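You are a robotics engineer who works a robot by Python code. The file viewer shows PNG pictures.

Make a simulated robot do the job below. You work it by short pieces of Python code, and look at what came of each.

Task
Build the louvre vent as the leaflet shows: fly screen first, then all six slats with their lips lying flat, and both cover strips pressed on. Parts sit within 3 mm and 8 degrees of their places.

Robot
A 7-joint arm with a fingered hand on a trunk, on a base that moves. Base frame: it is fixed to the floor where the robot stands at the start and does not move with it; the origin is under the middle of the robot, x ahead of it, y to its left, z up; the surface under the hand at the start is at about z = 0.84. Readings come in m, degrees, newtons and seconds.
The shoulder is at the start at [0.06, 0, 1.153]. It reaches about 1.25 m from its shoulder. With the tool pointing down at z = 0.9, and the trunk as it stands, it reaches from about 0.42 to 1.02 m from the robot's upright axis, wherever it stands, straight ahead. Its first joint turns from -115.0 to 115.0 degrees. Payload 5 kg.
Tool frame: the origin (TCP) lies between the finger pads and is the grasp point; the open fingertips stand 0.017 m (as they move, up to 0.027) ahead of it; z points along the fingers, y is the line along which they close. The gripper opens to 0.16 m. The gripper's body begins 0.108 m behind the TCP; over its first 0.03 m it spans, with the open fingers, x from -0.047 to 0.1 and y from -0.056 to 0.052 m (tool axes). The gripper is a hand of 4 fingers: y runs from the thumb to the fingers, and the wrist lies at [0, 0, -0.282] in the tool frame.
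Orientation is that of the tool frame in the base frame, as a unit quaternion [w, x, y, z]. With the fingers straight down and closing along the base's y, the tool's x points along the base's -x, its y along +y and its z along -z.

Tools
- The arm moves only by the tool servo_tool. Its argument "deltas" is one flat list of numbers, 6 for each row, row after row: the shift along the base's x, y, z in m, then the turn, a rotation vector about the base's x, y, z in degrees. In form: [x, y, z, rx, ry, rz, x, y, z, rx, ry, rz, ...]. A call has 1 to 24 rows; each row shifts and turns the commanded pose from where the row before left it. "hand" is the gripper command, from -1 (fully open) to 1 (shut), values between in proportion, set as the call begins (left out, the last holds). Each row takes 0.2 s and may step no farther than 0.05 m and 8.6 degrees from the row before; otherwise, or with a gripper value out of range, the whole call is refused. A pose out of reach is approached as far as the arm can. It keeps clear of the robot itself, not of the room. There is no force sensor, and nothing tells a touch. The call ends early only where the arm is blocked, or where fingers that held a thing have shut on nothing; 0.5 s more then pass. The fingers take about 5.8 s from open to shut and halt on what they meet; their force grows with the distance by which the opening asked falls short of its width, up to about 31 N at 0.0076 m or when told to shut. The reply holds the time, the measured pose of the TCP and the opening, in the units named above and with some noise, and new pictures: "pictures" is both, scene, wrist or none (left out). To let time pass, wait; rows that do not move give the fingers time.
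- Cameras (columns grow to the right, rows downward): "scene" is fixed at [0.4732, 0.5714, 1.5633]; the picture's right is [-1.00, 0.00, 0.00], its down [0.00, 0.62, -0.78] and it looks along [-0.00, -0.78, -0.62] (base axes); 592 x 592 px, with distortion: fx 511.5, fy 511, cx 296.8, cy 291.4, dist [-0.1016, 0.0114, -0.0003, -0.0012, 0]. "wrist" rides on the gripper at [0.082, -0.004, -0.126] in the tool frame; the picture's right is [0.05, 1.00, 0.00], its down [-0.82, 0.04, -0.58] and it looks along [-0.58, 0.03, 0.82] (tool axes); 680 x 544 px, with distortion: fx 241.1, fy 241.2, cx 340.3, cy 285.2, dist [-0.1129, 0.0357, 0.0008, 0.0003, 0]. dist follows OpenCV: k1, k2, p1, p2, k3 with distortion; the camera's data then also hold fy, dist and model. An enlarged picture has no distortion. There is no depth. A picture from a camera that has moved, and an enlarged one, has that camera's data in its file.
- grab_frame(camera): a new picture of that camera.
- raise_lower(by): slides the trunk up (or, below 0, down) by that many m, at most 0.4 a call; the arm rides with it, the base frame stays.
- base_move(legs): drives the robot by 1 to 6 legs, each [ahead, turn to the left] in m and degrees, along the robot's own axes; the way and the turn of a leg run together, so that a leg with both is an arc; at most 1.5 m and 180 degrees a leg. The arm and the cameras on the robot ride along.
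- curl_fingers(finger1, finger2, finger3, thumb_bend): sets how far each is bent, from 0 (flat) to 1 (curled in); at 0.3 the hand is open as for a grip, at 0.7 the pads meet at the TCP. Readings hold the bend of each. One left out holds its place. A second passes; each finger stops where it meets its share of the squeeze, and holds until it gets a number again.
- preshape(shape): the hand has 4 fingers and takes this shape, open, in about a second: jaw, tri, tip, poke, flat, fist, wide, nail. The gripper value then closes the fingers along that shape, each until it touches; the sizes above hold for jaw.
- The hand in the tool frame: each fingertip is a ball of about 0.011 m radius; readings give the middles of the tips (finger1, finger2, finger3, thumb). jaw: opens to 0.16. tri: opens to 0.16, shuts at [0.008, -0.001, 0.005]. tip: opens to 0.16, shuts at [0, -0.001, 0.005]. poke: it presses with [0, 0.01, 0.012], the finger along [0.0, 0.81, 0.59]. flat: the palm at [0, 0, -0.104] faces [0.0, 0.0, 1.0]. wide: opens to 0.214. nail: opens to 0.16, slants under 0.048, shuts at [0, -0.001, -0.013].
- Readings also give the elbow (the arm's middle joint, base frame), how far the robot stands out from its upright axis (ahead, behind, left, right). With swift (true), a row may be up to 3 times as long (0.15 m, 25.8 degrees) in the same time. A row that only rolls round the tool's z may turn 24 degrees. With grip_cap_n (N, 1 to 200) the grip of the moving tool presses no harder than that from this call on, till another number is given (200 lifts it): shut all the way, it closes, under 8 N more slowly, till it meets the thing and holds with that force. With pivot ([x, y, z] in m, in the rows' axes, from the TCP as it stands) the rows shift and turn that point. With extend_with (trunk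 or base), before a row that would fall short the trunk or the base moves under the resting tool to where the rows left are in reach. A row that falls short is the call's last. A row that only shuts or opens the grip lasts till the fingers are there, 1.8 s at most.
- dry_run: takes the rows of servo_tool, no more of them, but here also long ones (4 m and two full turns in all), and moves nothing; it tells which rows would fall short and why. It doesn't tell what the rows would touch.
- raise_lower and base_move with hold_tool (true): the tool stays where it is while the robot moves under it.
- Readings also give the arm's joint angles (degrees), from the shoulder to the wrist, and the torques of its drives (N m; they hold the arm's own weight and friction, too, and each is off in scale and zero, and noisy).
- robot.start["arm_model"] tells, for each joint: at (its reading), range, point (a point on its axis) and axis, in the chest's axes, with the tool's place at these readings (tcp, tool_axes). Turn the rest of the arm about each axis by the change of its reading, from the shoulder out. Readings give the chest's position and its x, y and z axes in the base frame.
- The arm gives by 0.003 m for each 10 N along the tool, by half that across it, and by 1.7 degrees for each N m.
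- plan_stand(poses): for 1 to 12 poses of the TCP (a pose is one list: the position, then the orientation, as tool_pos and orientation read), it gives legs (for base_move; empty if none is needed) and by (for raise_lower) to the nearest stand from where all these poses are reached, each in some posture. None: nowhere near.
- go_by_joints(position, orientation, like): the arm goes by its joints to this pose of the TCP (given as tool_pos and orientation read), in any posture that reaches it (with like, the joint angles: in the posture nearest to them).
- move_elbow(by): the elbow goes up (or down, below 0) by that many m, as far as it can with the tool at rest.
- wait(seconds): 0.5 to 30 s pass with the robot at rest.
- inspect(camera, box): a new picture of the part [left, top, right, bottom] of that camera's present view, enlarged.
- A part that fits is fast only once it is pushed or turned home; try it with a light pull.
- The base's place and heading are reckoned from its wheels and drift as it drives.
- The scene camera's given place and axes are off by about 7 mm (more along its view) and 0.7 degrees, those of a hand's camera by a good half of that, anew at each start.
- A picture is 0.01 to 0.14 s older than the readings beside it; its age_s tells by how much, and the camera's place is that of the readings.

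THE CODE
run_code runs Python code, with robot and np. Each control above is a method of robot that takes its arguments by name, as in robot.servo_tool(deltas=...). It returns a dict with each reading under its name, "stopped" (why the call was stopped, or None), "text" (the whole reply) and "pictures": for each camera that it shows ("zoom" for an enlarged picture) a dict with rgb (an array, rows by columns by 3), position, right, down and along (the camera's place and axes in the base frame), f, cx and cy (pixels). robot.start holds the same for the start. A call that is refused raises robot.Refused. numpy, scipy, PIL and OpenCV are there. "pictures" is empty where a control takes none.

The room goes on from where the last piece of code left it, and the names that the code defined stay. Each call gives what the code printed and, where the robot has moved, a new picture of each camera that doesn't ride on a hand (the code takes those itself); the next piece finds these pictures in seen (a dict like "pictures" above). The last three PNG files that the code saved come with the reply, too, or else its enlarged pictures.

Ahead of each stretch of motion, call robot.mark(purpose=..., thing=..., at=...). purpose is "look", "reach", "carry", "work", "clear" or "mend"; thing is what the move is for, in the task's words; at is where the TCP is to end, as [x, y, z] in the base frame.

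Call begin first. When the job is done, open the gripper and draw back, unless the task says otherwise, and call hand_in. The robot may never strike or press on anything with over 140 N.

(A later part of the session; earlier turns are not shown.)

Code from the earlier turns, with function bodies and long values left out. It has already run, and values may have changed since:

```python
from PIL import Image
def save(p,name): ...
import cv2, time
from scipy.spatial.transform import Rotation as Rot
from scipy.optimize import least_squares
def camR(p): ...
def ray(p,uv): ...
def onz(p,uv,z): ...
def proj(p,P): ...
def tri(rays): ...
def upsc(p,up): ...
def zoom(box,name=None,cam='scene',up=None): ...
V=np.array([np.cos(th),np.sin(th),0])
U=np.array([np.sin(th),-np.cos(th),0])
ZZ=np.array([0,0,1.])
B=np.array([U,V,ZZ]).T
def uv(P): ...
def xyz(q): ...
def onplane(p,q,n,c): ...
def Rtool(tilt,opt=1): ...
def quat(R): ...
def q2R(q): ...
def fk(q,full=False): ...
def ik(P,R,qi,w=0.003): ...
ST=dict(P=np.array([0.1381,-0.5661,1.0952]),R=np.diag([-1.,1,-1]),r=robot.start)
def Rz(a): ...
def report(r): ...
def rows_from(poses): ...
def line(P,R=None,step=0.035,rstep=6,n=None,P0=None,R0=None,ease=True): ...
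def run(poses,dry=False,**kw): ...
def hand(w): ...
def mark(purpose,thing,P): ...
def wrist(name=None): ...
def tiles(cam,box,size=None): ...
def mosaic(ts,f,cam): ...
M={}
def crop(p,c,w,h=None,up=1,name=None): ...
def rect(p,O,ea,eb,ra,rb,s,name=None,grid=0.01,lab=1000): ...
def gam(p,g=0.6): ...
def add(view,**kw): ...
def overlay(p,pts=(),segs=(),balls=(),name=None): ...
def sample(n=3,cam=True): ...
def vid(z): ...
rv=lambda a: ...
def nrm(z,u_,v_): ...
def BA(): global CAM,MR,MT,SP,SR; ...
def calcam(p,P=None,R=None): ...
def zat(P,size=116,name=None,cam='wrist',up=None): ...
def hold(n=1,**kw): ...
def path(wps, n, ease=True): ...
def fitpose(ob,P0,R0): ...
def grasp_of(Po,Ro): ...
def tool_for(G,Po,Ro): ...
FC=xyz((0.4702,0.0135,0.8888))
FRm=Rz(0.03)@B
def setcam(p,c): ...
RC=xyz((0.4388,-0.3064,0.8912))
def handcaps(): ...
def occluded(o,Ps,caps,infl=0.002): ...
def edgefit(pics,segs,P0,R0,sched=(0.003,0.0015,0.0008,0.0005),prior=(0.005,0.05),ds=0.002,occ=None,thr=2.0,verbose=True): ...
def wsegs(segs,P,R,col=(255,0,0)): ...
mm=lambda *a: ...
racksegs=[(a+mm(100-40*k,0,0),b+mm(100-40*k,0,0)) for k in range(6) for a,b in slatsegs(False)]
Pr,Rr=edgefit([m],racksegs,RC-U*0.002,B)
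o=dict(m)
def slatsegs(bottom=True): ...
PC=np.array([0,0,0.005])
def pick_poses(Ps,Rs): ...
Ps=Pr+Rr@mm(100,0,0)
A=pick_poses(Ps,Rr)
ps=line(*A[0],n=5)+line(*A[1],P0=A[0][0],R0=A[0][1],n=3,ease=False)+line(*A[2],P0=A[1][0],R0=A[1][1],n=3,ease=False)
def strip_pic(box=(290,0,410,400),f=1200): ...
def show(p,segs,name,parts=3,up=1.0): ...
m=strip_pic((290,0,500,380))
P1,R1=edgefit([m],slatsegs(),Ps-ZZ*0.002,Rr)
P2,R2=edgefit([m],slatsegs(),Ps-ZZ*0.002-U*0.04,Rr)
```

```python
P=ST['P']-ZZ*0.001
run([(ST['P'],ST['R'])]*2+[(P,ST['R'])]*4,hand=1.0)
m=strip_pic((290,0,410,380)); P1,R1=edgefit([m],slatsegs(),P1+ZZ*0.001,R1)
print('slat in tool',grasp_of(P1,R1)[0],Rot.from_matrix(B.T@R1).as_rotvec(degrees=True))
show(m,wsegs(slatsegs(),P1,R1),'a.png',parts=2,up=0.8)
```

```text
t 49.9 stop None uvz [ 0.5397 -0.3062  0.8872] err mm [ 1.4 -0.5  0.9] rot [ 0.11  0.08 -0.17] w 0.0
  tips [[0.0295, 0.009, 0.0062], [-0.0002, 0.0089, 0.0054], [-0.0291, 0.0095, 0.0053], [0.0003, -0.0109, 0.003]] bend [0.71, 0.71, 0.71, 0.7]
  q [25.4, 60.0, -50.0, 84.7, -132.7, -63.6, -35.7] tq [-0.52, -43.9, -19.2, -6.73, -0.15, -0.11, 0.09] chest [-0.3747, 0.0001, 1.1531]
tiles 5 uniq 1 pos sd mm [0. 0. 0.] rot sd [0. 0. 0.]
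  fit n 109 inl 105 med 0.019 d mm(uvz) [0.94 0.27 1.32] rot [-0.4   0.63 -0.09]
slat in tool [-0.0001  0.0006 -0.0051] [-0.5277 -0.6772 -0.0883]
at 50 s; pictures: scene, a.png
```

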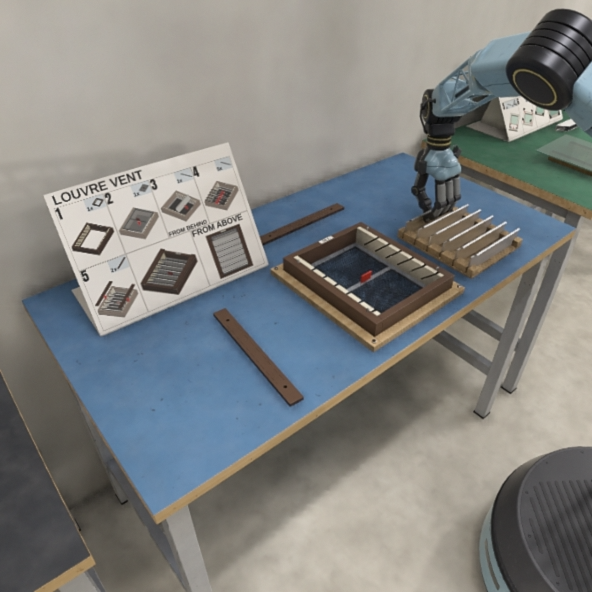

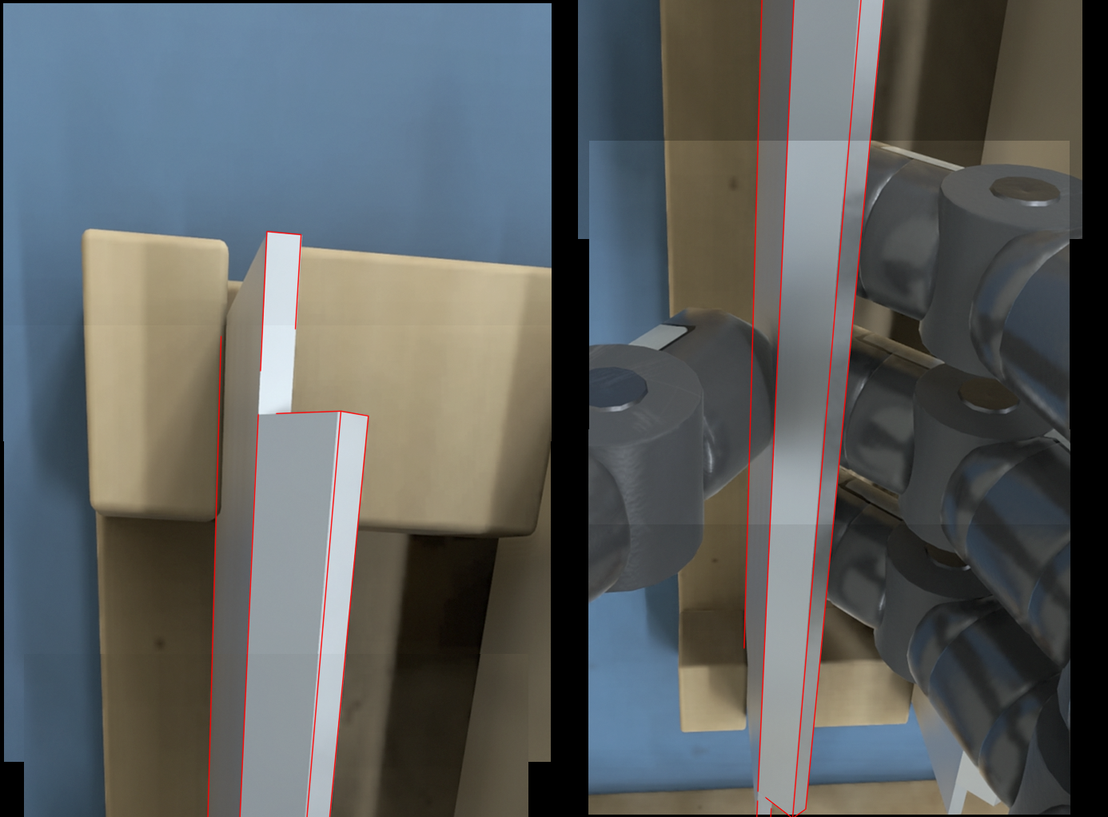

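```python
RS=Rot.from_euler('y',-45,degrees=True).as_matrix()
def slatpose(k,D,Pf=None,Rf=None,dn=0):
    Pf=FC if Pf is None else Pf; Rf=FRm if Rf is None else Rf; R=Rf@RS
    return Pf+Rf@mm(66.6-37*k,0,0)+R@np.array([dn,0,0.05-D]),R
def framesegs():
    S=[]
    for s in (-1,1):
        ed=[(132,71.7)]+[(62.5-37*k,34.7-37*k) for k in range(5)]+[(62.5-185,-132)]
        for a,b in ed:
            S.append((mm(a-1,s*108,0),mm(b+1,s*108,0),(0,-s,0)))
            S.append((mm(a-1,s*98,0),mm(b+1,s*98,0),None))
        for e in (-1,1): S.append((mm(e*132,s*98,0),mm(e*132,s*108,0),(-e,0,0)))
        for k in range(6):
            S.append((mm(71.7-37*k,s*98,-.3),mm(71.7-37*k,s*108,-.3),(1,0,1)))
        S.append((mm(-140,s*127.6,0),mm(0,s*127.6,0),None)); S.append((mm(0,s*127.6,0),mm(140,s*127.6,0),None))
    return S
def slotsegs(side,ks):
    S=[]; d=np.array([1,0,-1])/2**.5; n=np.array([1,0,1])/2**.5
    for k in ks:
        c=mm(66.6-37*k,side*98,0)
        for e in (-1,1): S.append((c+d*.008+e*n*.00195,c+d*.049+e*n*.00195,e*n))
        S.append((c+d*.0506-n*.00195,c+d*.0506+n*.00195,d))
    return S
G=grasp_of(P1,R1)
T=tool_for(G,*slatpose(0,-0.028))
mark('carry','slat 1',tool_for(G,*slatpose(0,0.035))[0])
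P0,R0=ST['P'],ST['R']
ps=path([(P0+ZZ*0.024,R0),(P0+ZZ*0.07+V*0.03,R0),T],22)
run(ps,dry=True)
print(np.array([uv(p+r@(G[0]+G[1]@mm(0,107,-50))) for p,r in ps]).T); print(np.abs(rows_from(ps)).max(0))
```

```text
every row is in reach
fingertips at the last pose, as now bent (base frame): [[0.295, -0.382, 0.93], [0.318, -0.362, 0.931], [0.341, -0.343, 0.93], [0.327, -0.373, 0.945]]
[[ 0.5389  0.5389  0.5389  0.5389  0.5389  0.5389  0.5389  0.5389  0.5389  0.5386  0.5379  0.537   0.5358  0.5344  0.5327  0.5308  0.5287  0.5264
   0.524   0.5216  0.5192  0.5169]
 [-0.199  -0.199  -0.199  -0.199  -0.1971 -0.192  -0.1843 -0.175  -0.1648 -0.1522 -0.1368 -0.1186 -0.0981 -0.0754 -0.0511 -0.0256  0.0005  0.0268
   0.0525  0.0771  0.1     0.1205]
 [ 0.8452  0.851   0.8576  0.8651  0.8753  0.8879  0.9002  0.9087  0.9104  0.9104  0.9104  0.9103  0.9101  0.91    0.9098  0.9096  0.9094  0.9092
   0.9091  0.9089  0.9088  0.9086]]
[0.0167 0.0209 0.0126 3.451  2.9336 0.0326]
at 50 s; pictures: scene
```

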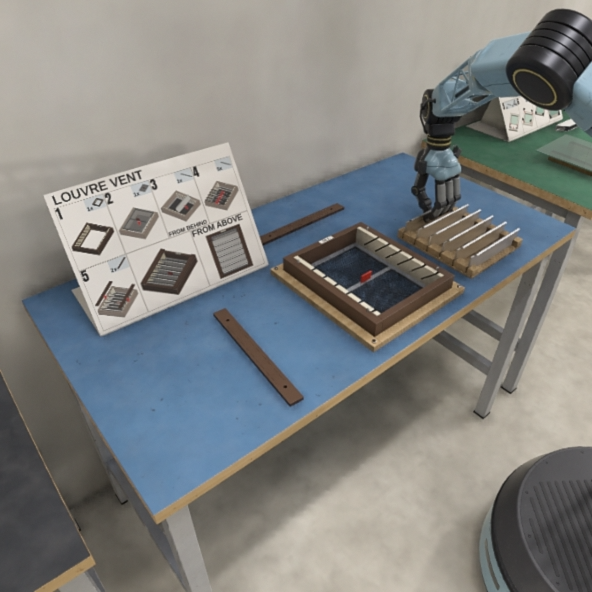

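```python
run(ps+[ps[-1]])
wrist('a.png')
zat(FC+U*0.03+ZZ*0.02,170,'b.png',cam='scene');
```

```text
t 55.5 stop None uvz [0.4847 0.0144 0.9404] err mm [-0.6  1.  -0. ] rot [-0.19 -0.1   0.22] w 0.0
  tips [[0.0295, 0.009, 0.0062], [-0.0002, 0.0089, 0.0054], [-0.0291, 0.0095, 0.0053], [0.0003, -0.0109, 0.003]] bend [0.71, 0.71, 0.71, 0.7]
  q [-14.5, 45.1, -48.8, 118.2, -55.3, -12.9, -86.2] tq [-0.33, -33.46, -16.8, -5.38, 0.27, 0.25, -0.03] chest [-0.3745, 0.0005, 1.1532]
at 55 s; pictures: scene, a.png, b.png
```

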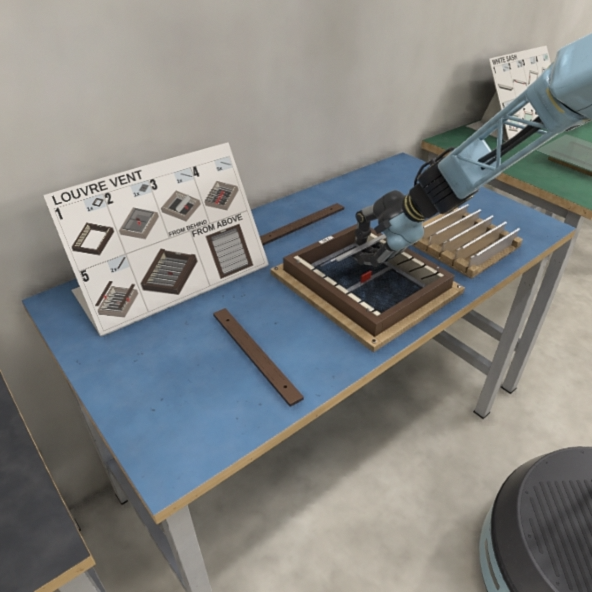

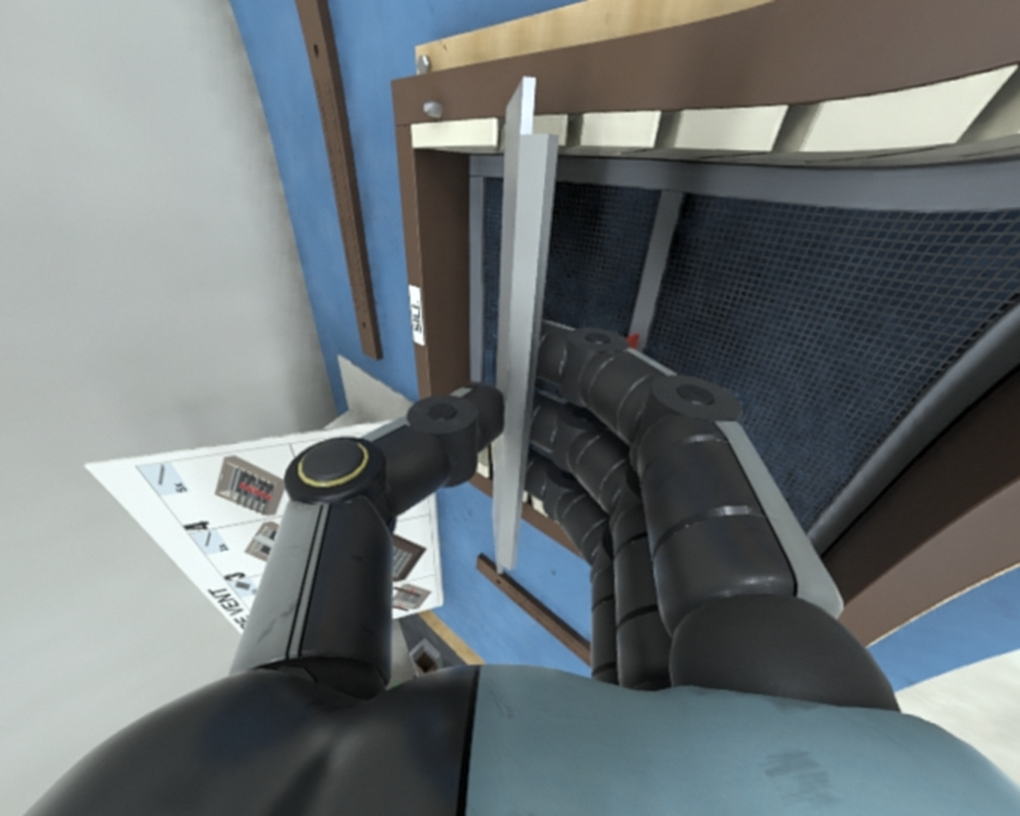

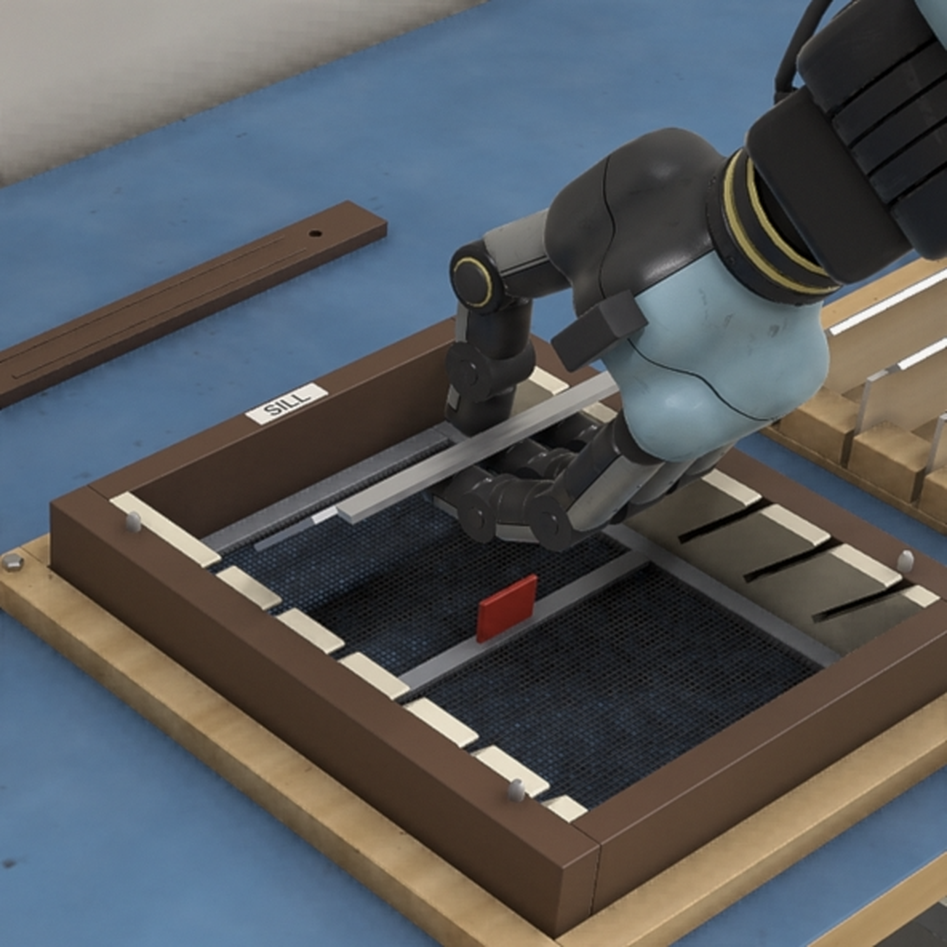

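```python
def slatocc(poses):
    def occ(o,X):
        out=np.zeros(len(X),bool)
        for P,R in poses:
            a=R.T@(o-P); b=(X-P)@R; d=b-a
            for lo,hi in [(mm(-2.3,-108,-51),mm(2.3,108,1)),(mm(-9,-96,-2),mm(2,96,7))]:
                t1=(lo-a)/d; t2=(hi-a)/d; tn=np.minimum(t1,t2).max(1); tf=np.maximum(t1,t2).min(1)
                out|=(tn<tf)&(tn<0.995)
        return out
    return occ
def fsegs(): return framesegs()+[(mm(147.5,-125,0),mm(147.5,-40,0),None),(mm(147.5,40,0),mm(147.5,125,0),None),(mm(132,-95,0),mm(132,-25,0),None),(mm(132,25,0),mm(132,95,0),None)]
def rel(k,Ps,Rs,Pf,Rf):
    Pm,Rm=slatpose(k,0.05,Pf,Rf)
    out=[Rm.T@(Ps+Rs@mm(0,s*107,-50)-Pm)*1000-np.array([0,s*107,0]) for s in (-1,1)]
    print('  bottom corners (normal,length,out) R',np.round(out[0],2),'L',np.round(out[1],2),'rot(n,len,axis)',np.round(Rot.from_matrix(Rm.T@Rs).as_rotvec(degrees=True),2)); return out
def held(G): return ST['P']+ST['R']@G[0],ST['R']@G[1]
M['9']=m=calcam(mosaic(tiles('wrist',[240,20,560,395],size=(130,104)),1200,'wrist'))
Ps,Rs=edgefit([m],slatsegs(),*held(G),sched=(0.002,0.001,0.0006,0.0004))
Pf,Rf=edgefit([m],fsegs(),FC,FRm,occ=slatocc([(Ps,Rs)]),prior=(0.003,0.005))
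rel(0,Ps,Rs,Pf,Rf)
def view2(m,segs,Pa,Pb,name,w=560,h=460,up=1):
    q=dict(m); q['rgb']=overlay(gam(m,.8),segs=segs)
    Image.fromarray(np.hstack([crop(q,proj(m,Pa),w,h)['rgb'],crop(q,proj(m,Pb),w//2,h//2,up=2)['rgb']])).save(name)
sg=wsegs(slatsegs(),Ps,Rs)+wsegs(fsegs(),Pf,Rf,(0,200,0))
show(m,sg,'a.png',parts=1,up=0.6)
view2(m,sg,Ps+Rs@mm(0,-107,-50),Ps+Rs@mm(0,107,-65),'b.png')
```

```text
tiles 12 uniq 1 pos sd mm [0. 0. 0.] rot sd [0. 0. 0.]
  fit n 115 inl 110 med 0.036 d mm(uvz) [-0.1  -0.01 -0.  ] rot [ 0.17 -0.13 -0.2 ]
  fit n 238 inl 228 med 0.055 d mm(uvz) [ 0.12  0.47 -0.05] rot [-0.02  0.15 -0.38]
  bottom corners (normal,length,out) R [ 0.03 -0.2  27.83] L [ 0.05 -0.2  28.79] rot(n,len,axis) [ 0.26 -0.28 -0.01]
at 55 s; pictures: a.png, b.png
```

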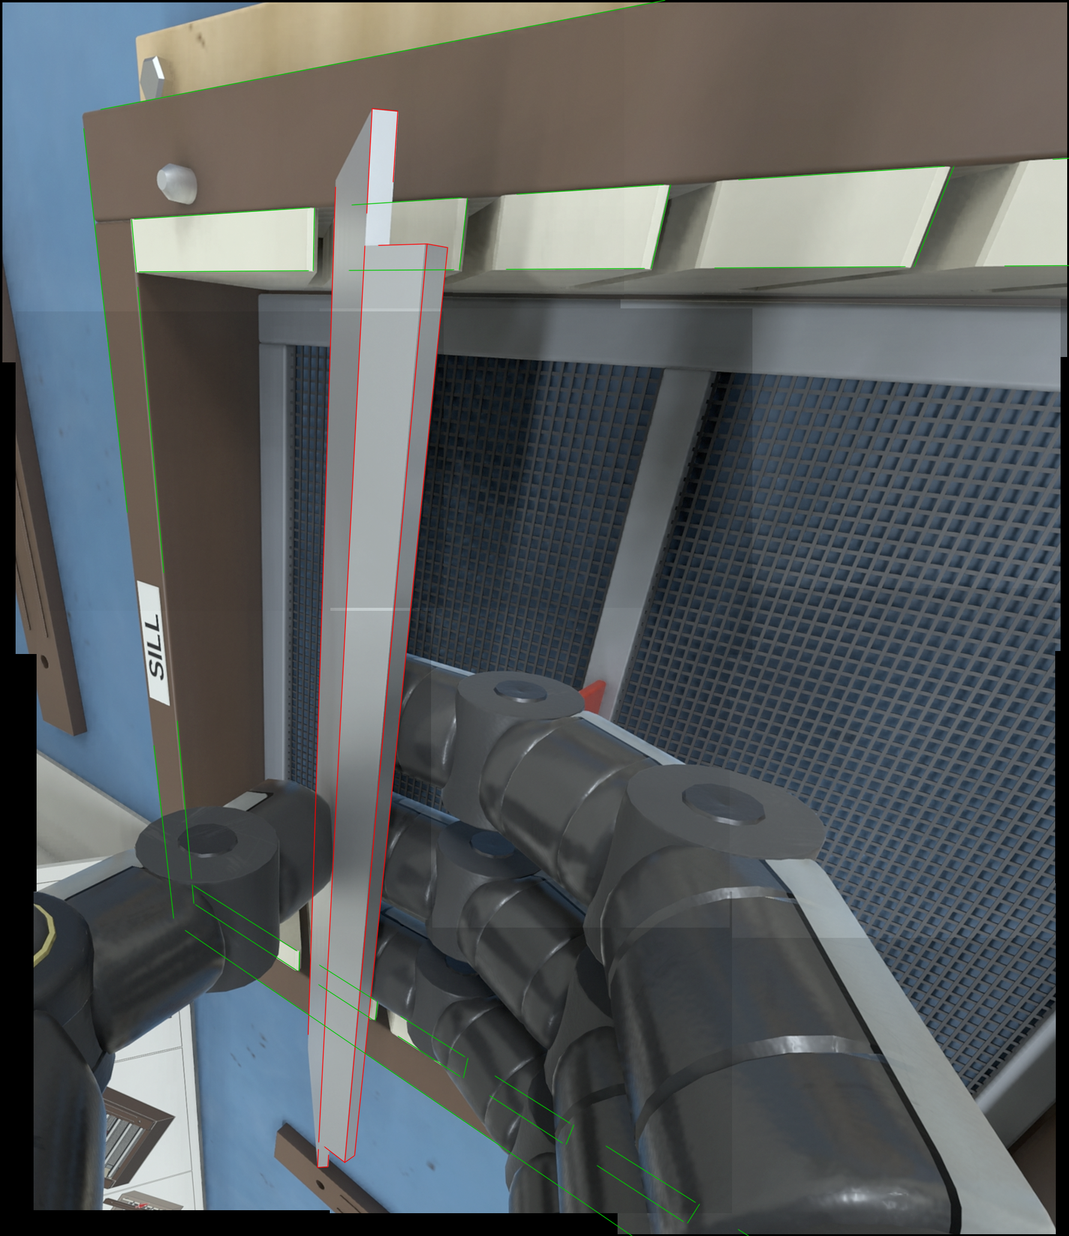

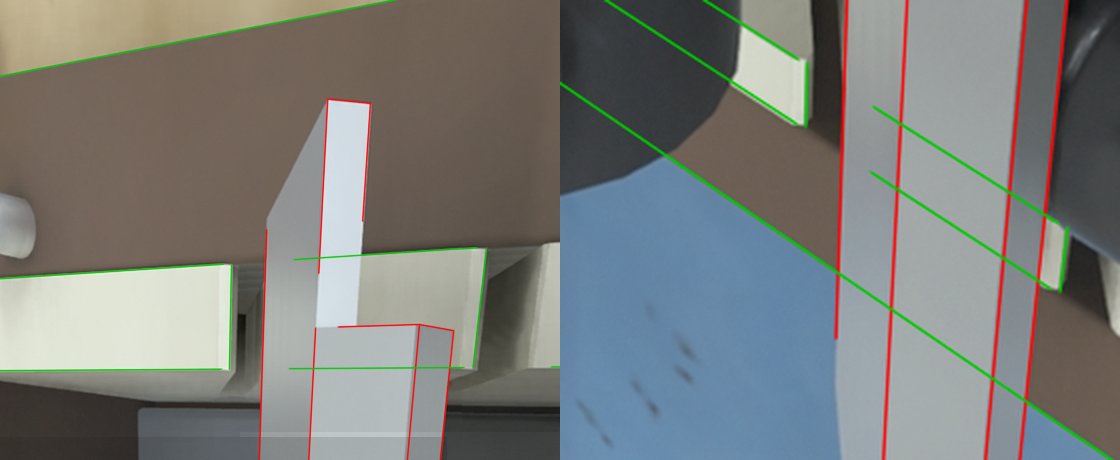

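```python
SS=slatsegs()+[(mm(1.5,s*107,-1),mm(1.5,s*107,-50)) for s in (-1,1)]
placed=[]
def look(k,name='b.png',box=(250,20,510,395)):
    global Ps,Rs,Pf,Rf,G,m
    m=calcam(mosaic(tiles('wrist',list(box),size=(140,112)),1200,'wrist'))
    Ps,Rs=edgefit([m],SS,*held(G),sched=(0.002,0.001,0.0006,0.0004))
    Pf,Rf=edgefit([m],fsegs(),Pf,Rf,occ=slatocc([(Ps,Rs)]+[slatpose(j,0.0506,Pf,Rf) for j in placed]),prior=(0.003,0.005))
    G=grasp_of(Ps,Rs); e=rel(k,Ps,Rs,Pf,Rf)
    sg=wsegs(SS,Ps,Rs)+wsegs(fsegs(),Pf,Rf,(0,200,0)); Pm=slatpose(k,0.05,Pf,Rf)[0]
    view2(m,sg,Pm-V*0.107,Pm+V*0.107,name); return e
def slide(k,D,n,dn=0,extra=1,**kw):
    T=tool_for(G,*slatpose(k,D,Pf,Rf,dn)); return run(line(*T,n=n)+[T]*extra,**kw)
slide(0,-0.003,5)
e=look(0)
```

```text
t 56.7 stop None uvz [0.503  0.0126 0.922 ] err mm [-0.2 -1.2 -0.6] rot [-0.2  -0.16  0.04] w 0.0
  tips [[0.0295, 0.009, 0.0062], [-0.0002, 0.0089, 0.0054], [-0.0291, 0.0095, 0.0053], [0.0003, -0.0109, 0.003]] bend [0.71, 0.71, 0.71, 0.7]
  q [-12.5, 47.9, -47.7, 115.7, -54.7, -13.5, -85.4] tq [-0.84, -34.25, -17.21, -5.41, 0.35, 0.22, -0.14] chest [-0.3746, 0.0003, 1.1532]
tiles 8 uniq 1 pos sd mm [0. 0. 0.] rot sd [0. 0. 0.]
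  fit n 170 inl 149 med 0.064 d mm(uvz) [-0.42  0.08  0.51] rot [-0.14 -0.13 -0.48]
  fit n 246 inl 234 med 0.066 d mm(uvz) [-0.51  0.91  0.88] rot [0.05 0.18 0.21]
  bottom corners (normal,length,out) R [-0.62 -1.43  3.97] L [ 0.72 -1.44  1.67] rot(n,len,axis) [-0.62 -0.31 -0.35]
at 57 s; pictures: scene, b.png
```

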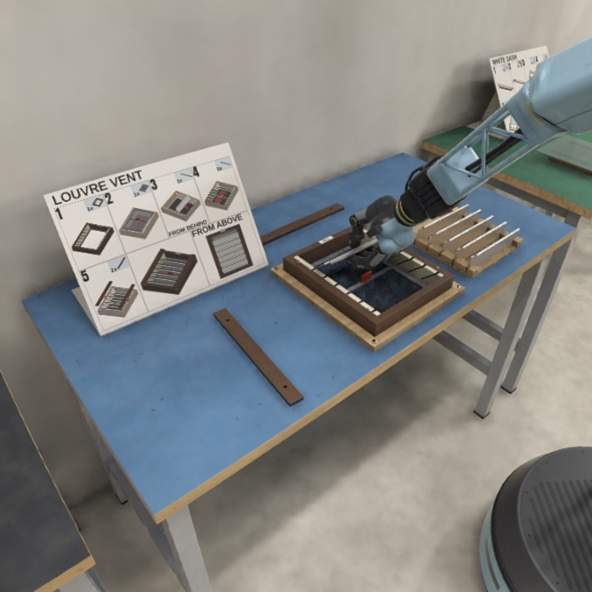

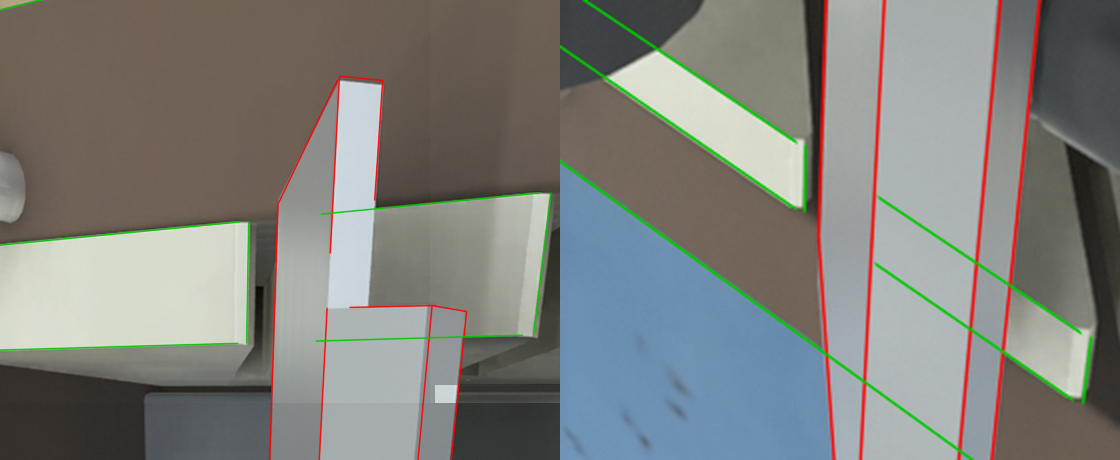

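```python
m=calcam(mosaic(tiles('wrist',[250,20,510,395],size=(140,112)),1200,'wrist'))
G9=(M['9']['cmd'][1].T,)
P9,R9=edgefit([m],slatsegs(),*held(G),sched=(0.002,0.001,0.0006,0.0004))
Pf,Rf=edgefit([m],fsegs(),Pf,Rf,occ=slatocc([(P9,R9)]),prior=(0.003,0.005))
rel(0,P9,R9,Pf,Rf)
q=dict(m); q['rgb']=overlay(gam(m,.8),segs=wsegs(SS,P9,R9)+wsegs(fsegs(),Pf,Rf,(0,200,0)))
Image.fromarray(np.hstack([crop(q,proj(m,P9+R9@mm(0,-102,-15)),200,340,up=3)['rgb'],crop(q,proj(m,P9+R9@mm(0,107,-30)),200,340,up=3)['rgb']])).save('a.png')
z=zat(P9+R9@mm(0,107,-40),50,cam='scene'); _=overlay(z,segs=wsegs(SS,P9,R9)+wsegs(fsegs(),FC,FRm,(0,200,0)),name='b.png')
```

```text
tiles 8 uniq 1 pos sd mm [0. 0. 0.] rot sd [0. 0. 0.]
  fit n 118 inl 114 med 0.032 d mm(uvz) [ 0.39 -0.1  -0.56] rot [ 0.32 -0.05  0.28]
  fit n 246 inl 234 med 0.066 d mm(uvz) [0. 0. 0.] rot [-0.  0. -0.]
  bottom corners (normal,length,out) R [-0.75 -1.16  2.51] L [ 0.69 -1.17  1.79] rot(n,len,axis) [-0.19 -0.35 -0.38]
at 57 s; pictures: a.png, b.png
```

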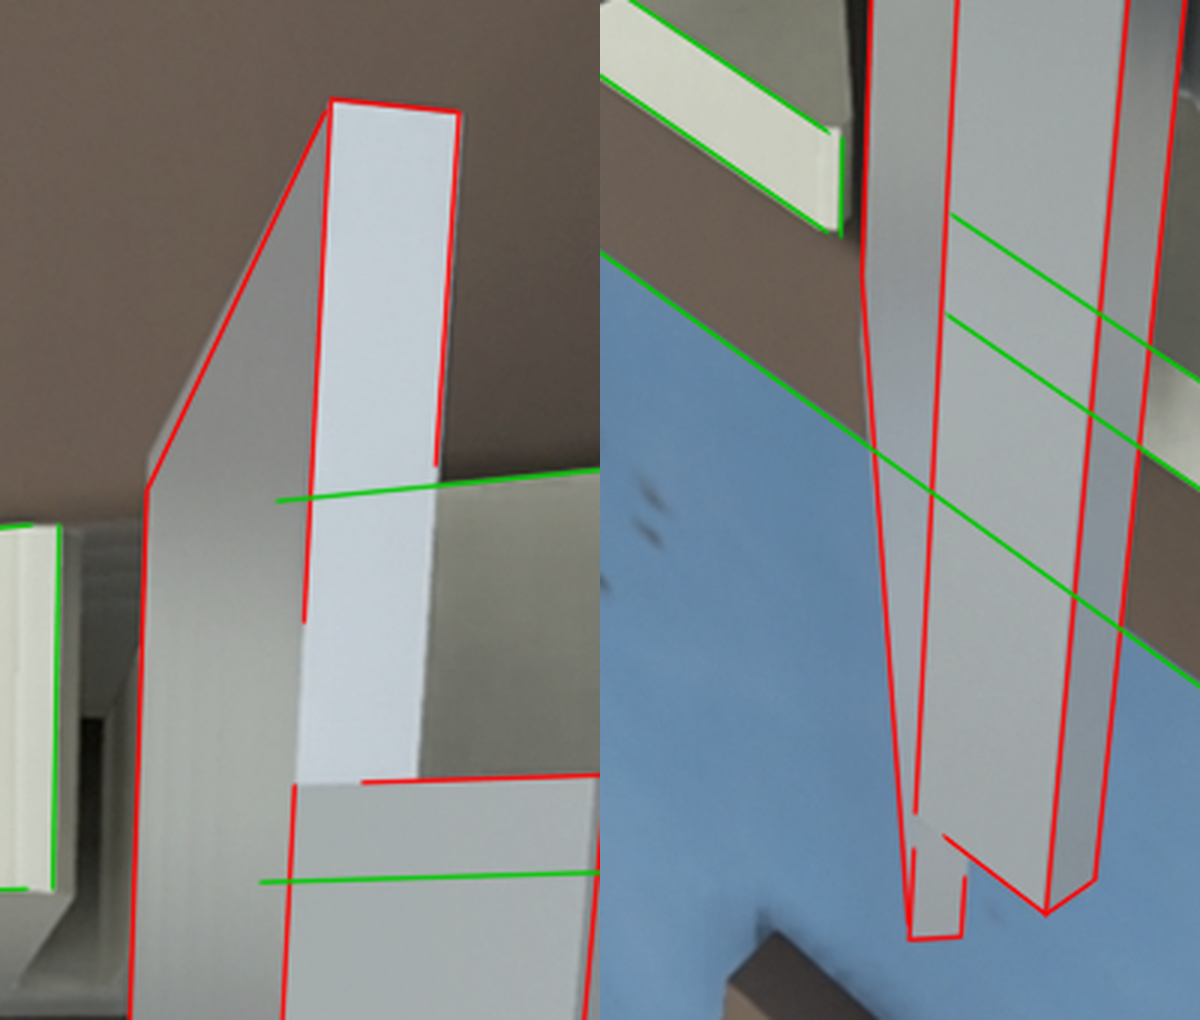

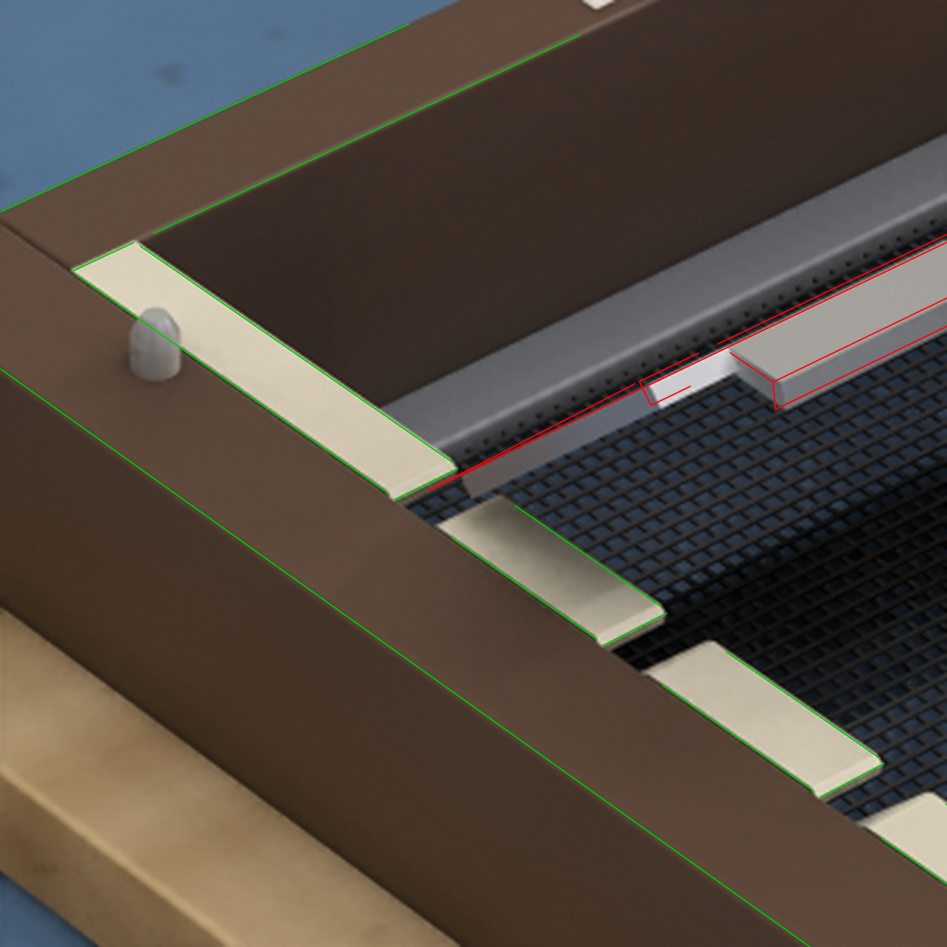

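```python
HS=44.5
def mkSS(H): return slatsegs(False)+[(mm(1.5,-107,-H),mm(1.5,0,-H)),(mm(1.5,0,-H),mm(1.5,107,-H))]+[(mm(1.5,s*107,-1),mm(1.5,s*107,-H)) for s in (-1,1)]
for H in (43,44,45,46): print(H); edgefit([m],mkSS(H),P9,R9,sched=(0.001,0.0006,0.0004))
SS=mkSS(HS)
def slatpose(k,D,Pf=None,Rf=None,dn=0):
    Pf=FC if Pf is None else Pf; Rf=FRm if Rf is None else Rf; R=Rf@RS
    return Pf+Rf@mm(66.6-37*k,0,0)+R@np.array([dn,0,HS/1000-D]),R
def rel(k,Ps,Rs,Pf,Rf):
    Pm,Rm=slatpose(k,HS/1000,Pf,Rf)
    out=[Rm.T@(Ps+Rs@mm(0,s*107,-HS)-Pm)*1000-np.array([0,s*107,0]) for s in (-1,1)]
    print('  bottom corners (normal,length,out) R',np.round(out[0],2),'L',np.round(out[1],2),'rot(n,len,axis)',np.round(Rot.from_matrix(Rm.T@Rs).as_rotvec(degrees=True),2)); return out
Ps,Rs=edgefit([m],SS,P9,R9,sched=(0.001,0.0006,0.0004)); G=grasp_of(Ps,Rs); e=rel(0,Ps,Rs,Pf,Rf)
def toworld(P,R): return FC+FRm@Rf.T@(P-Pf),FRm@Rf.T@R
_=overlay(z,segs=wsegs(SS+[(mm(-1.5,107,0),mm(-1.5,107,-HS)),(mm(1.5,107,-HS),mm(-1.5,107,-HS))],*toworld(Ps,Rs))+wsegs(fsegs(),FC,FRm,(0,200,0)),name='b.png')
```

```text
43
  fit n 158 inl 136 med 0.034 d mm(uvz) [ 0.11 -0.04 -0.18] rot [ 0.07 -0.73  0.09]
44
  fit n 160 inl 138 med 0.025 d mm(uvz) [ 0.04 -0.01 -0.07] rot [ 0.01 -0.61  0.04]
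45
  fit n 162 inl 145 med 0.023 d mm(uvz) [-0.04  0.01  0.04] rot [-0.04 -0.5  -0.02]
46
  fit n 163 inl 150 med 0.029 d mm(uvz) [-0.11  0.03  0.15] rot [-0.09 -0.39 -0.07]
  fit n 160 inl 140 med 0.021 d mm(uvz) [-0.   -0.   -0.01] rot [-0.01 -0.56  0.01]
  bottom corners (normal,length,out) R [-0.33 -1.15  8.  ] L [ 1.06 -1.15  7.29] rot(n,len,axis) [-0.19 -0.91 -0.37]
at 57 s; pictures: b.png
```

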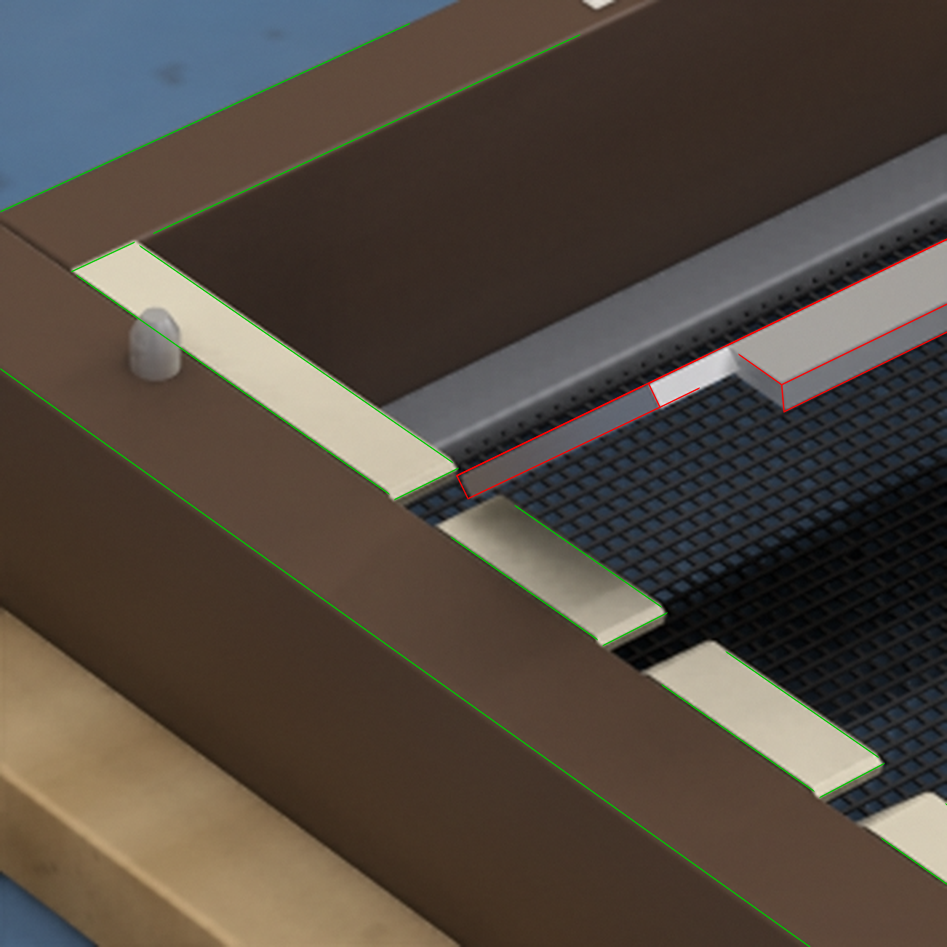

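```python
HS=44.2; SS=mkSS(HS)
slide(0,-0.0025,3,extra=2)
e=look(0)
```

```text
t 58.0 stop None uvz [0.507  0.0144 0.919 ] err mm [-0.2 -0.3  0.1] rot [ 0.24  0.05 -0.09] w 0.0
  tips [[0.0295, 0.009, 0.0062], [-0.0002, 0.0089, 0.0054], [-0.0291, 0.0095, 0.0053], [0.0003, -0.0109, 0.003]] bend [0.71, 0.71, 0.71, 0.7]
  q [-10.0, 47.0, -44.9, 114.7, -57.4, -12.3, -84.5] tq [-0.72, -35.49, -15.12, -7.02, 0.15, 0.1, -0.04] chest [-0.3747, 0.0002, 1.1532]
tiles 8 uniq 1 pos sd mm [0. 0. 0.] rot sd [0. 0. 0.]
  fit n 161 inl 140 med 0.029 d mm(uvz) [ 0.01 -0.   -0.03] rot [ 0.01 -0.04  0.01]
  fit n 243 inl 233 med 0.066 d mm(uvz) [ 0.09 -0.59  0.18] rot [-0.35 -0.14 -0.03]
  bottom corners (normal,length,out) R [-0.7   0.63  1.76] L [0.14 0.63 2.83] rot(n,len,axis) [ 0.29  0.1  -0.23]
at 58 s; pictures: scene, b.png
```

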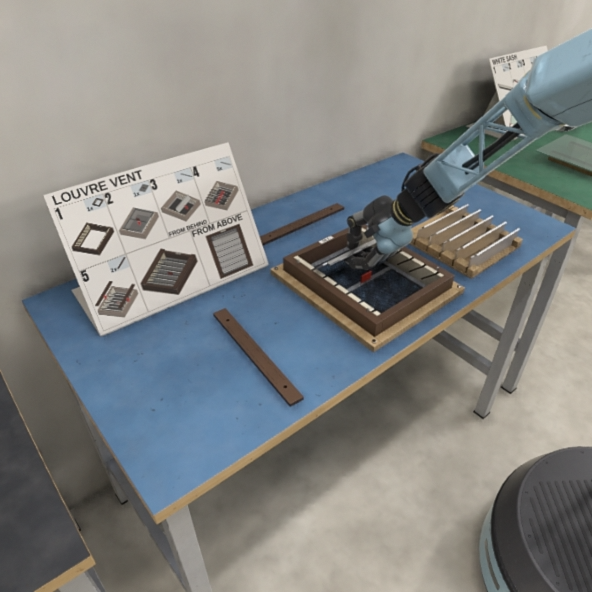

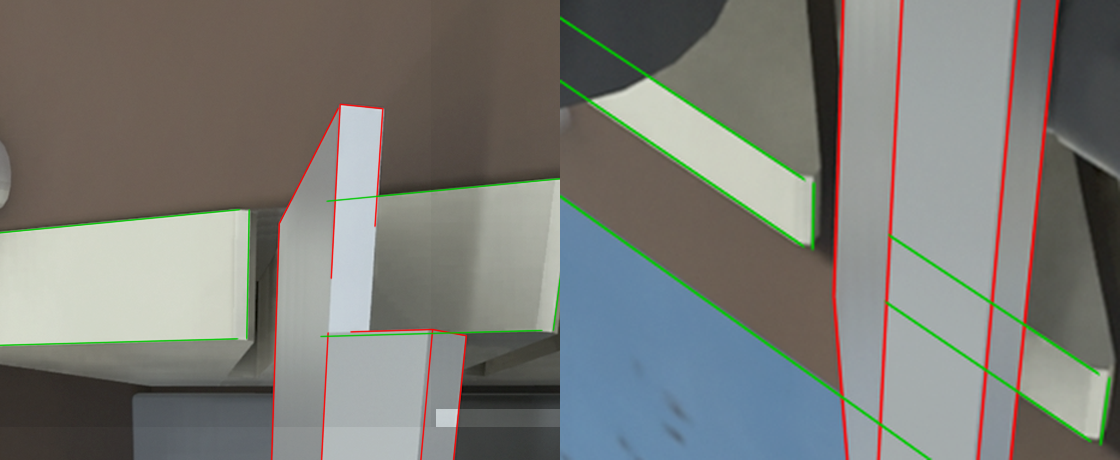

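```python
def slide(k,D,n,dn=0,extra=1,gain=1.0,**kw):
    T=tool_for(G,*slatpose(k,D,Pf,Rf,dn)); ax=(Rf@RS)[:,2]
    if gain<1:
        d=T[0]-ST['P']; al=ax*(d@ax); T=(ST['P']+al+gain*(d-al),rv(gain*Rot.from_matrix(T[1]@ST['R'].T).as_rotvec())@ST['R'])
    d=T[0]-ST['P']; al=ax*(d@ax); ps=line(*T,n=n)
    w=np.minimum(1,np.arange(1,n+1)/max(1,n*0.4)); w_r=Rot.from_matrix(T[1]@ST['R'].T).as_rotvec()
    ps=[(ST['P']+ax*((p-ST['P'])@ax)+(d-al)*a,rv(w_r*a)@ST['R']) for (p,_),a in zip(ps,w)]
    return run(ps+[T]*extra,**kw)
slide(0,0.012,5,gain=0.6,extra=0)
e=look(0)
```

```text
t 59.4 stop None uvz [0.5181 0.0141 0.9086] err mm [ 0.7 -0.3 -0.3] rot [0.04 0.14 0.02] w 0.0
  tips [[0.0295, 0.009, 0.0062], [-0.0002, 0.0089, 0.0054], [-0.0303, 0.0083, 0.0062], [0.0003, -0.0109, 0.003]] bend [0.71, 0.71, 0.71, 0.7]
  q [-9.0, 48.5, -44.4, 113.2, -57.4, -12.4, -84.3] tq [-1.14, -35.74, -16.4, -6.38, 0.29, 0.21, -0.1] chest [-0.3747, 0.0003, 1.1532]
tiles 8 uniq 1 pos sd mm [0. 0. 0.] rot sd [0. 0. 0.]
  fit n 161 inl 138 med 0.025 d mm(uvz) [-0.01 -0.02 -0.01] rot [ 0.12 -0.06 -0.04]
  fit n 243 inl 230 med 0.067 d mm(uvz) [ 0.43  0.27 -0.71] rot [ 0.23 -0.1   0.01]
  bottom corners (normal,length,out) R [ -0.06  -0.04 -11.28] L [  0.1   -0.04 -11.28] rot(n,len,axis) [ 0.    0.08 -0.04]
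at 59 s; pictures: scene, b.png
```

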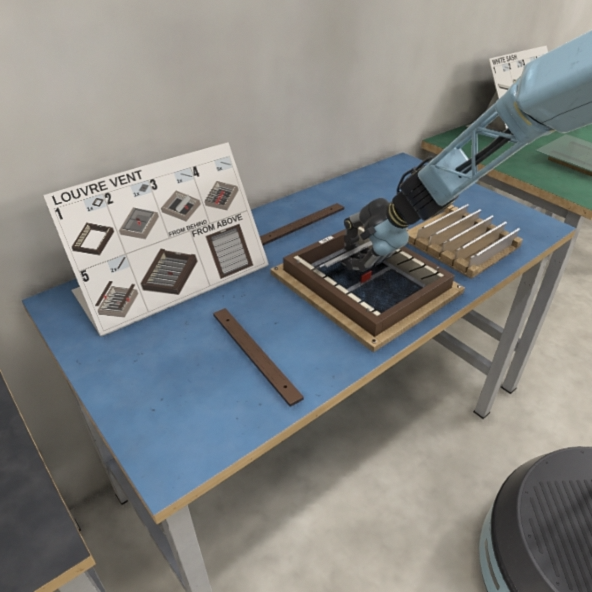

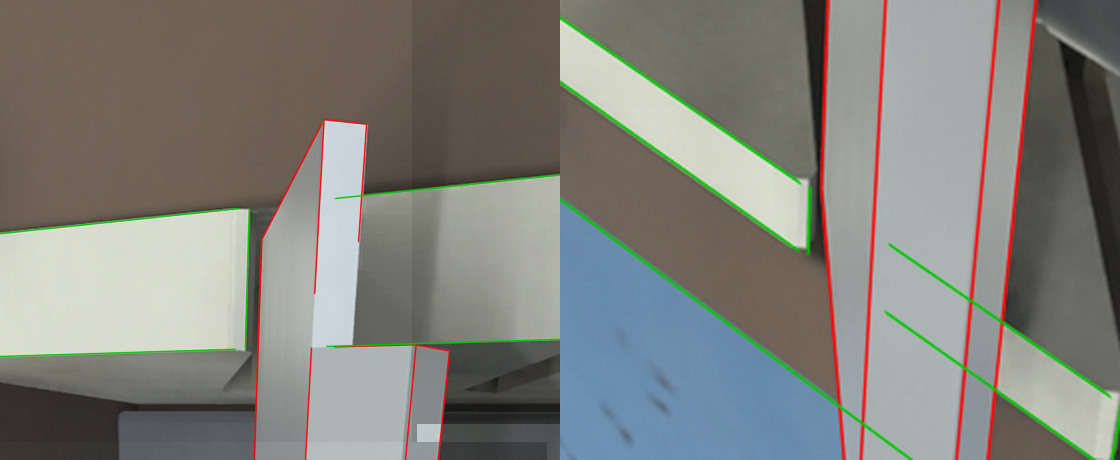

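```python
mark('carry','slat 1',tool_for(G,*slatpose(0,0.0505,Pf,Rf))[0])
slide(0,0.0505,8,gain=0.6,extra=0)
e=look(0)
zat(FC+U*0.03,170,'a.png',cam='scene');
```

```text
t 61.3 stop None uvz [0.5448 0.0145 0.8829] err mm [-0.2  0.2  1.8] rot [-0.02  0.06  0.13] w 0.0
  tips [[0.0295, 0.009, 0.0062], [-0.0002, 0.0089, 0.0054], [-0.0303, 0.0083, 0.0062], [0.0003, -0.0109, 0.003]] bend [0.71, 0.71, 0.71, 0.7]
  q [-6.2, 52.6, -43.0, 109.1, -57.1, -13.2, -83.6] tq [0.26, -36.14, -17.0, -6.31, 0.38, 0.15, 0.04] chest [-0.3749, 0.0006, 1.1533]
tiles 8 uniq 1 pos sd mm [0. 0. 0.] rot sd [0. 0. 0.]
  fit n 150 inl 129 med 0.045 d mm(uvz) [-0.02 -0.04  0.14] rot [ 0.14 -0.13  0.02]
  fit n 197 inl 187 med 0.053 d mm(uvz) [ 0.55 -0.14 -0.25] rot [ 0.07  0.03 -0.06]
  bottom corners (normal,length,out) R [  0.01   0.23 -49.99] L [  0.07   0.23 -49.59] rot(n,len,axis) [ 0.11 -0.13 -0.02]
at 61 s; pictures: scene, b.png, a.png
```

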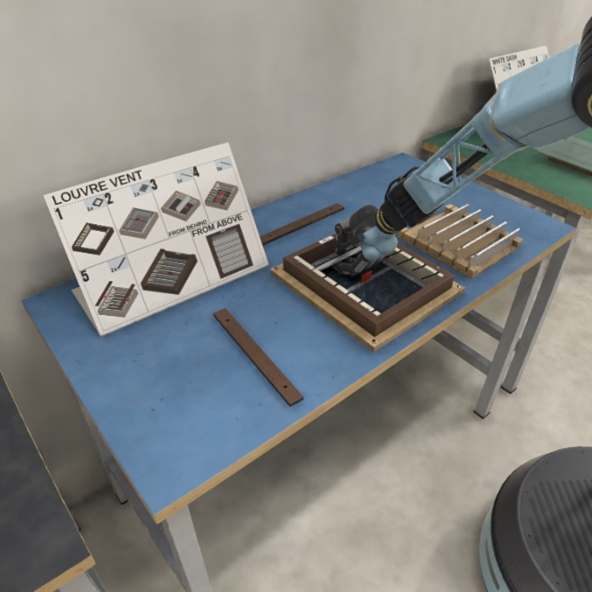

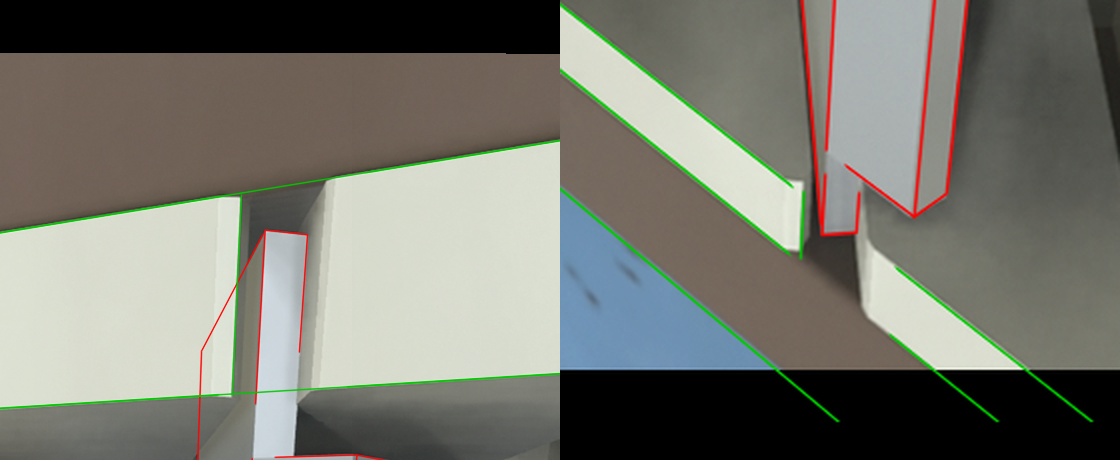

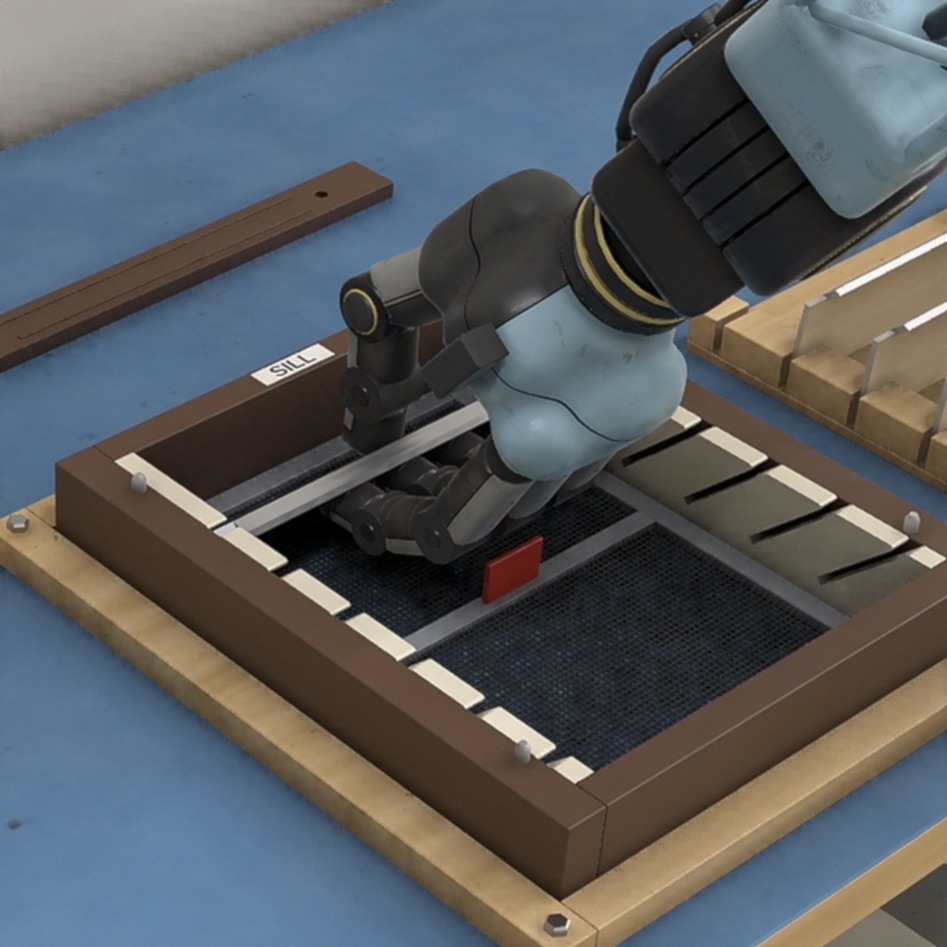

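```python
ax=(Rf@RS)[:,2]; nn=(Rf@RS)[:,0]
mark('work','slat 1',ST['P']-ax*0.002)
run(line(ST['P']-ax*0.002,n=2))
e=look(0)
def release(k):
    ax=(Rf@RS)[:,2]; nn=(Rf@RS)[:,0]; P,R=ST['P'],ST['R']
    mark('clear','slat %d'%(k+1),P+ax*0.045-nn*0.004)
    hold(1,hand=hand(0.015))
release(0); placed.append(0)
zat(ST['P'],200,'a.png');
```

```text
t 61.9 stop None uvz [0.5449 0.0145 0.8827] err mm [-1.5  0.2  3.1] rot [-0.02 -0.05  0.01] w 0.0
  tips [[0.0295, 0.009, 0.0062], [-0.0002, 0.0089, 0.0054], [-0.0303, 0.0083, 0.0062], [0.0003, -0.0109, 0.003]] bend [0.71, 0.71, 0.71, 0.7]
  q [-6.2, 52.7, -43.0, 109.1, -57.1, -13.2, -83.6] tq [-0.21, -35.44, -15.96, -6.48, 0.26, 0.07, 0.0] chest [-0.3751, 0.0006, 1.1533]
tiles 8 uniq 1 pos sd mm [0. 0. 0.] rot sd [0. 0. 0.]
  fit n 151 inl 130 med 0.041 d mm(uvz) [-0.15  0.    0.06] rot [0.01 0.01 0.01]
  fit n 197 inl 186 med 0.053 d mm(uvz) [ 1.23  0.01 -1.29] rot [-0.01  0.01 -0.01]
  bottom corners (normal,length,out) R [ -0.     0.25 -50.09] L [  0.06   0.25 -49.6 ] rot(n,len,axis) [ 0.13 -0.13 -0.02]
t 63.3 stop None uvz [0.5463 0.0141 0.8786] err mm [-0.2 -0.2 -1. ] rot [0.01 0.05 0.02] w 0.0162
  tips [[0.0297, 0.0181, 0.0057], [-0.0001, 0.0176, 0.0058], [-0.0305, 0.0188, 0.0062], [-0.0004, -0.0195, 0.0045]] bend [0.67, 0.66, 0.66, 0.66]
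  q [-6.1, 52.9, -43.0, 108.9, -56.9, -13.4, -83.6] tq [-0.84, -38.05, -16.71, -6.09, 0.22, 0.25, 0.02] chest [-0.3747, 0.0004, 1.1532]
at 63 s; pictures: scene, b.png, a.png
```

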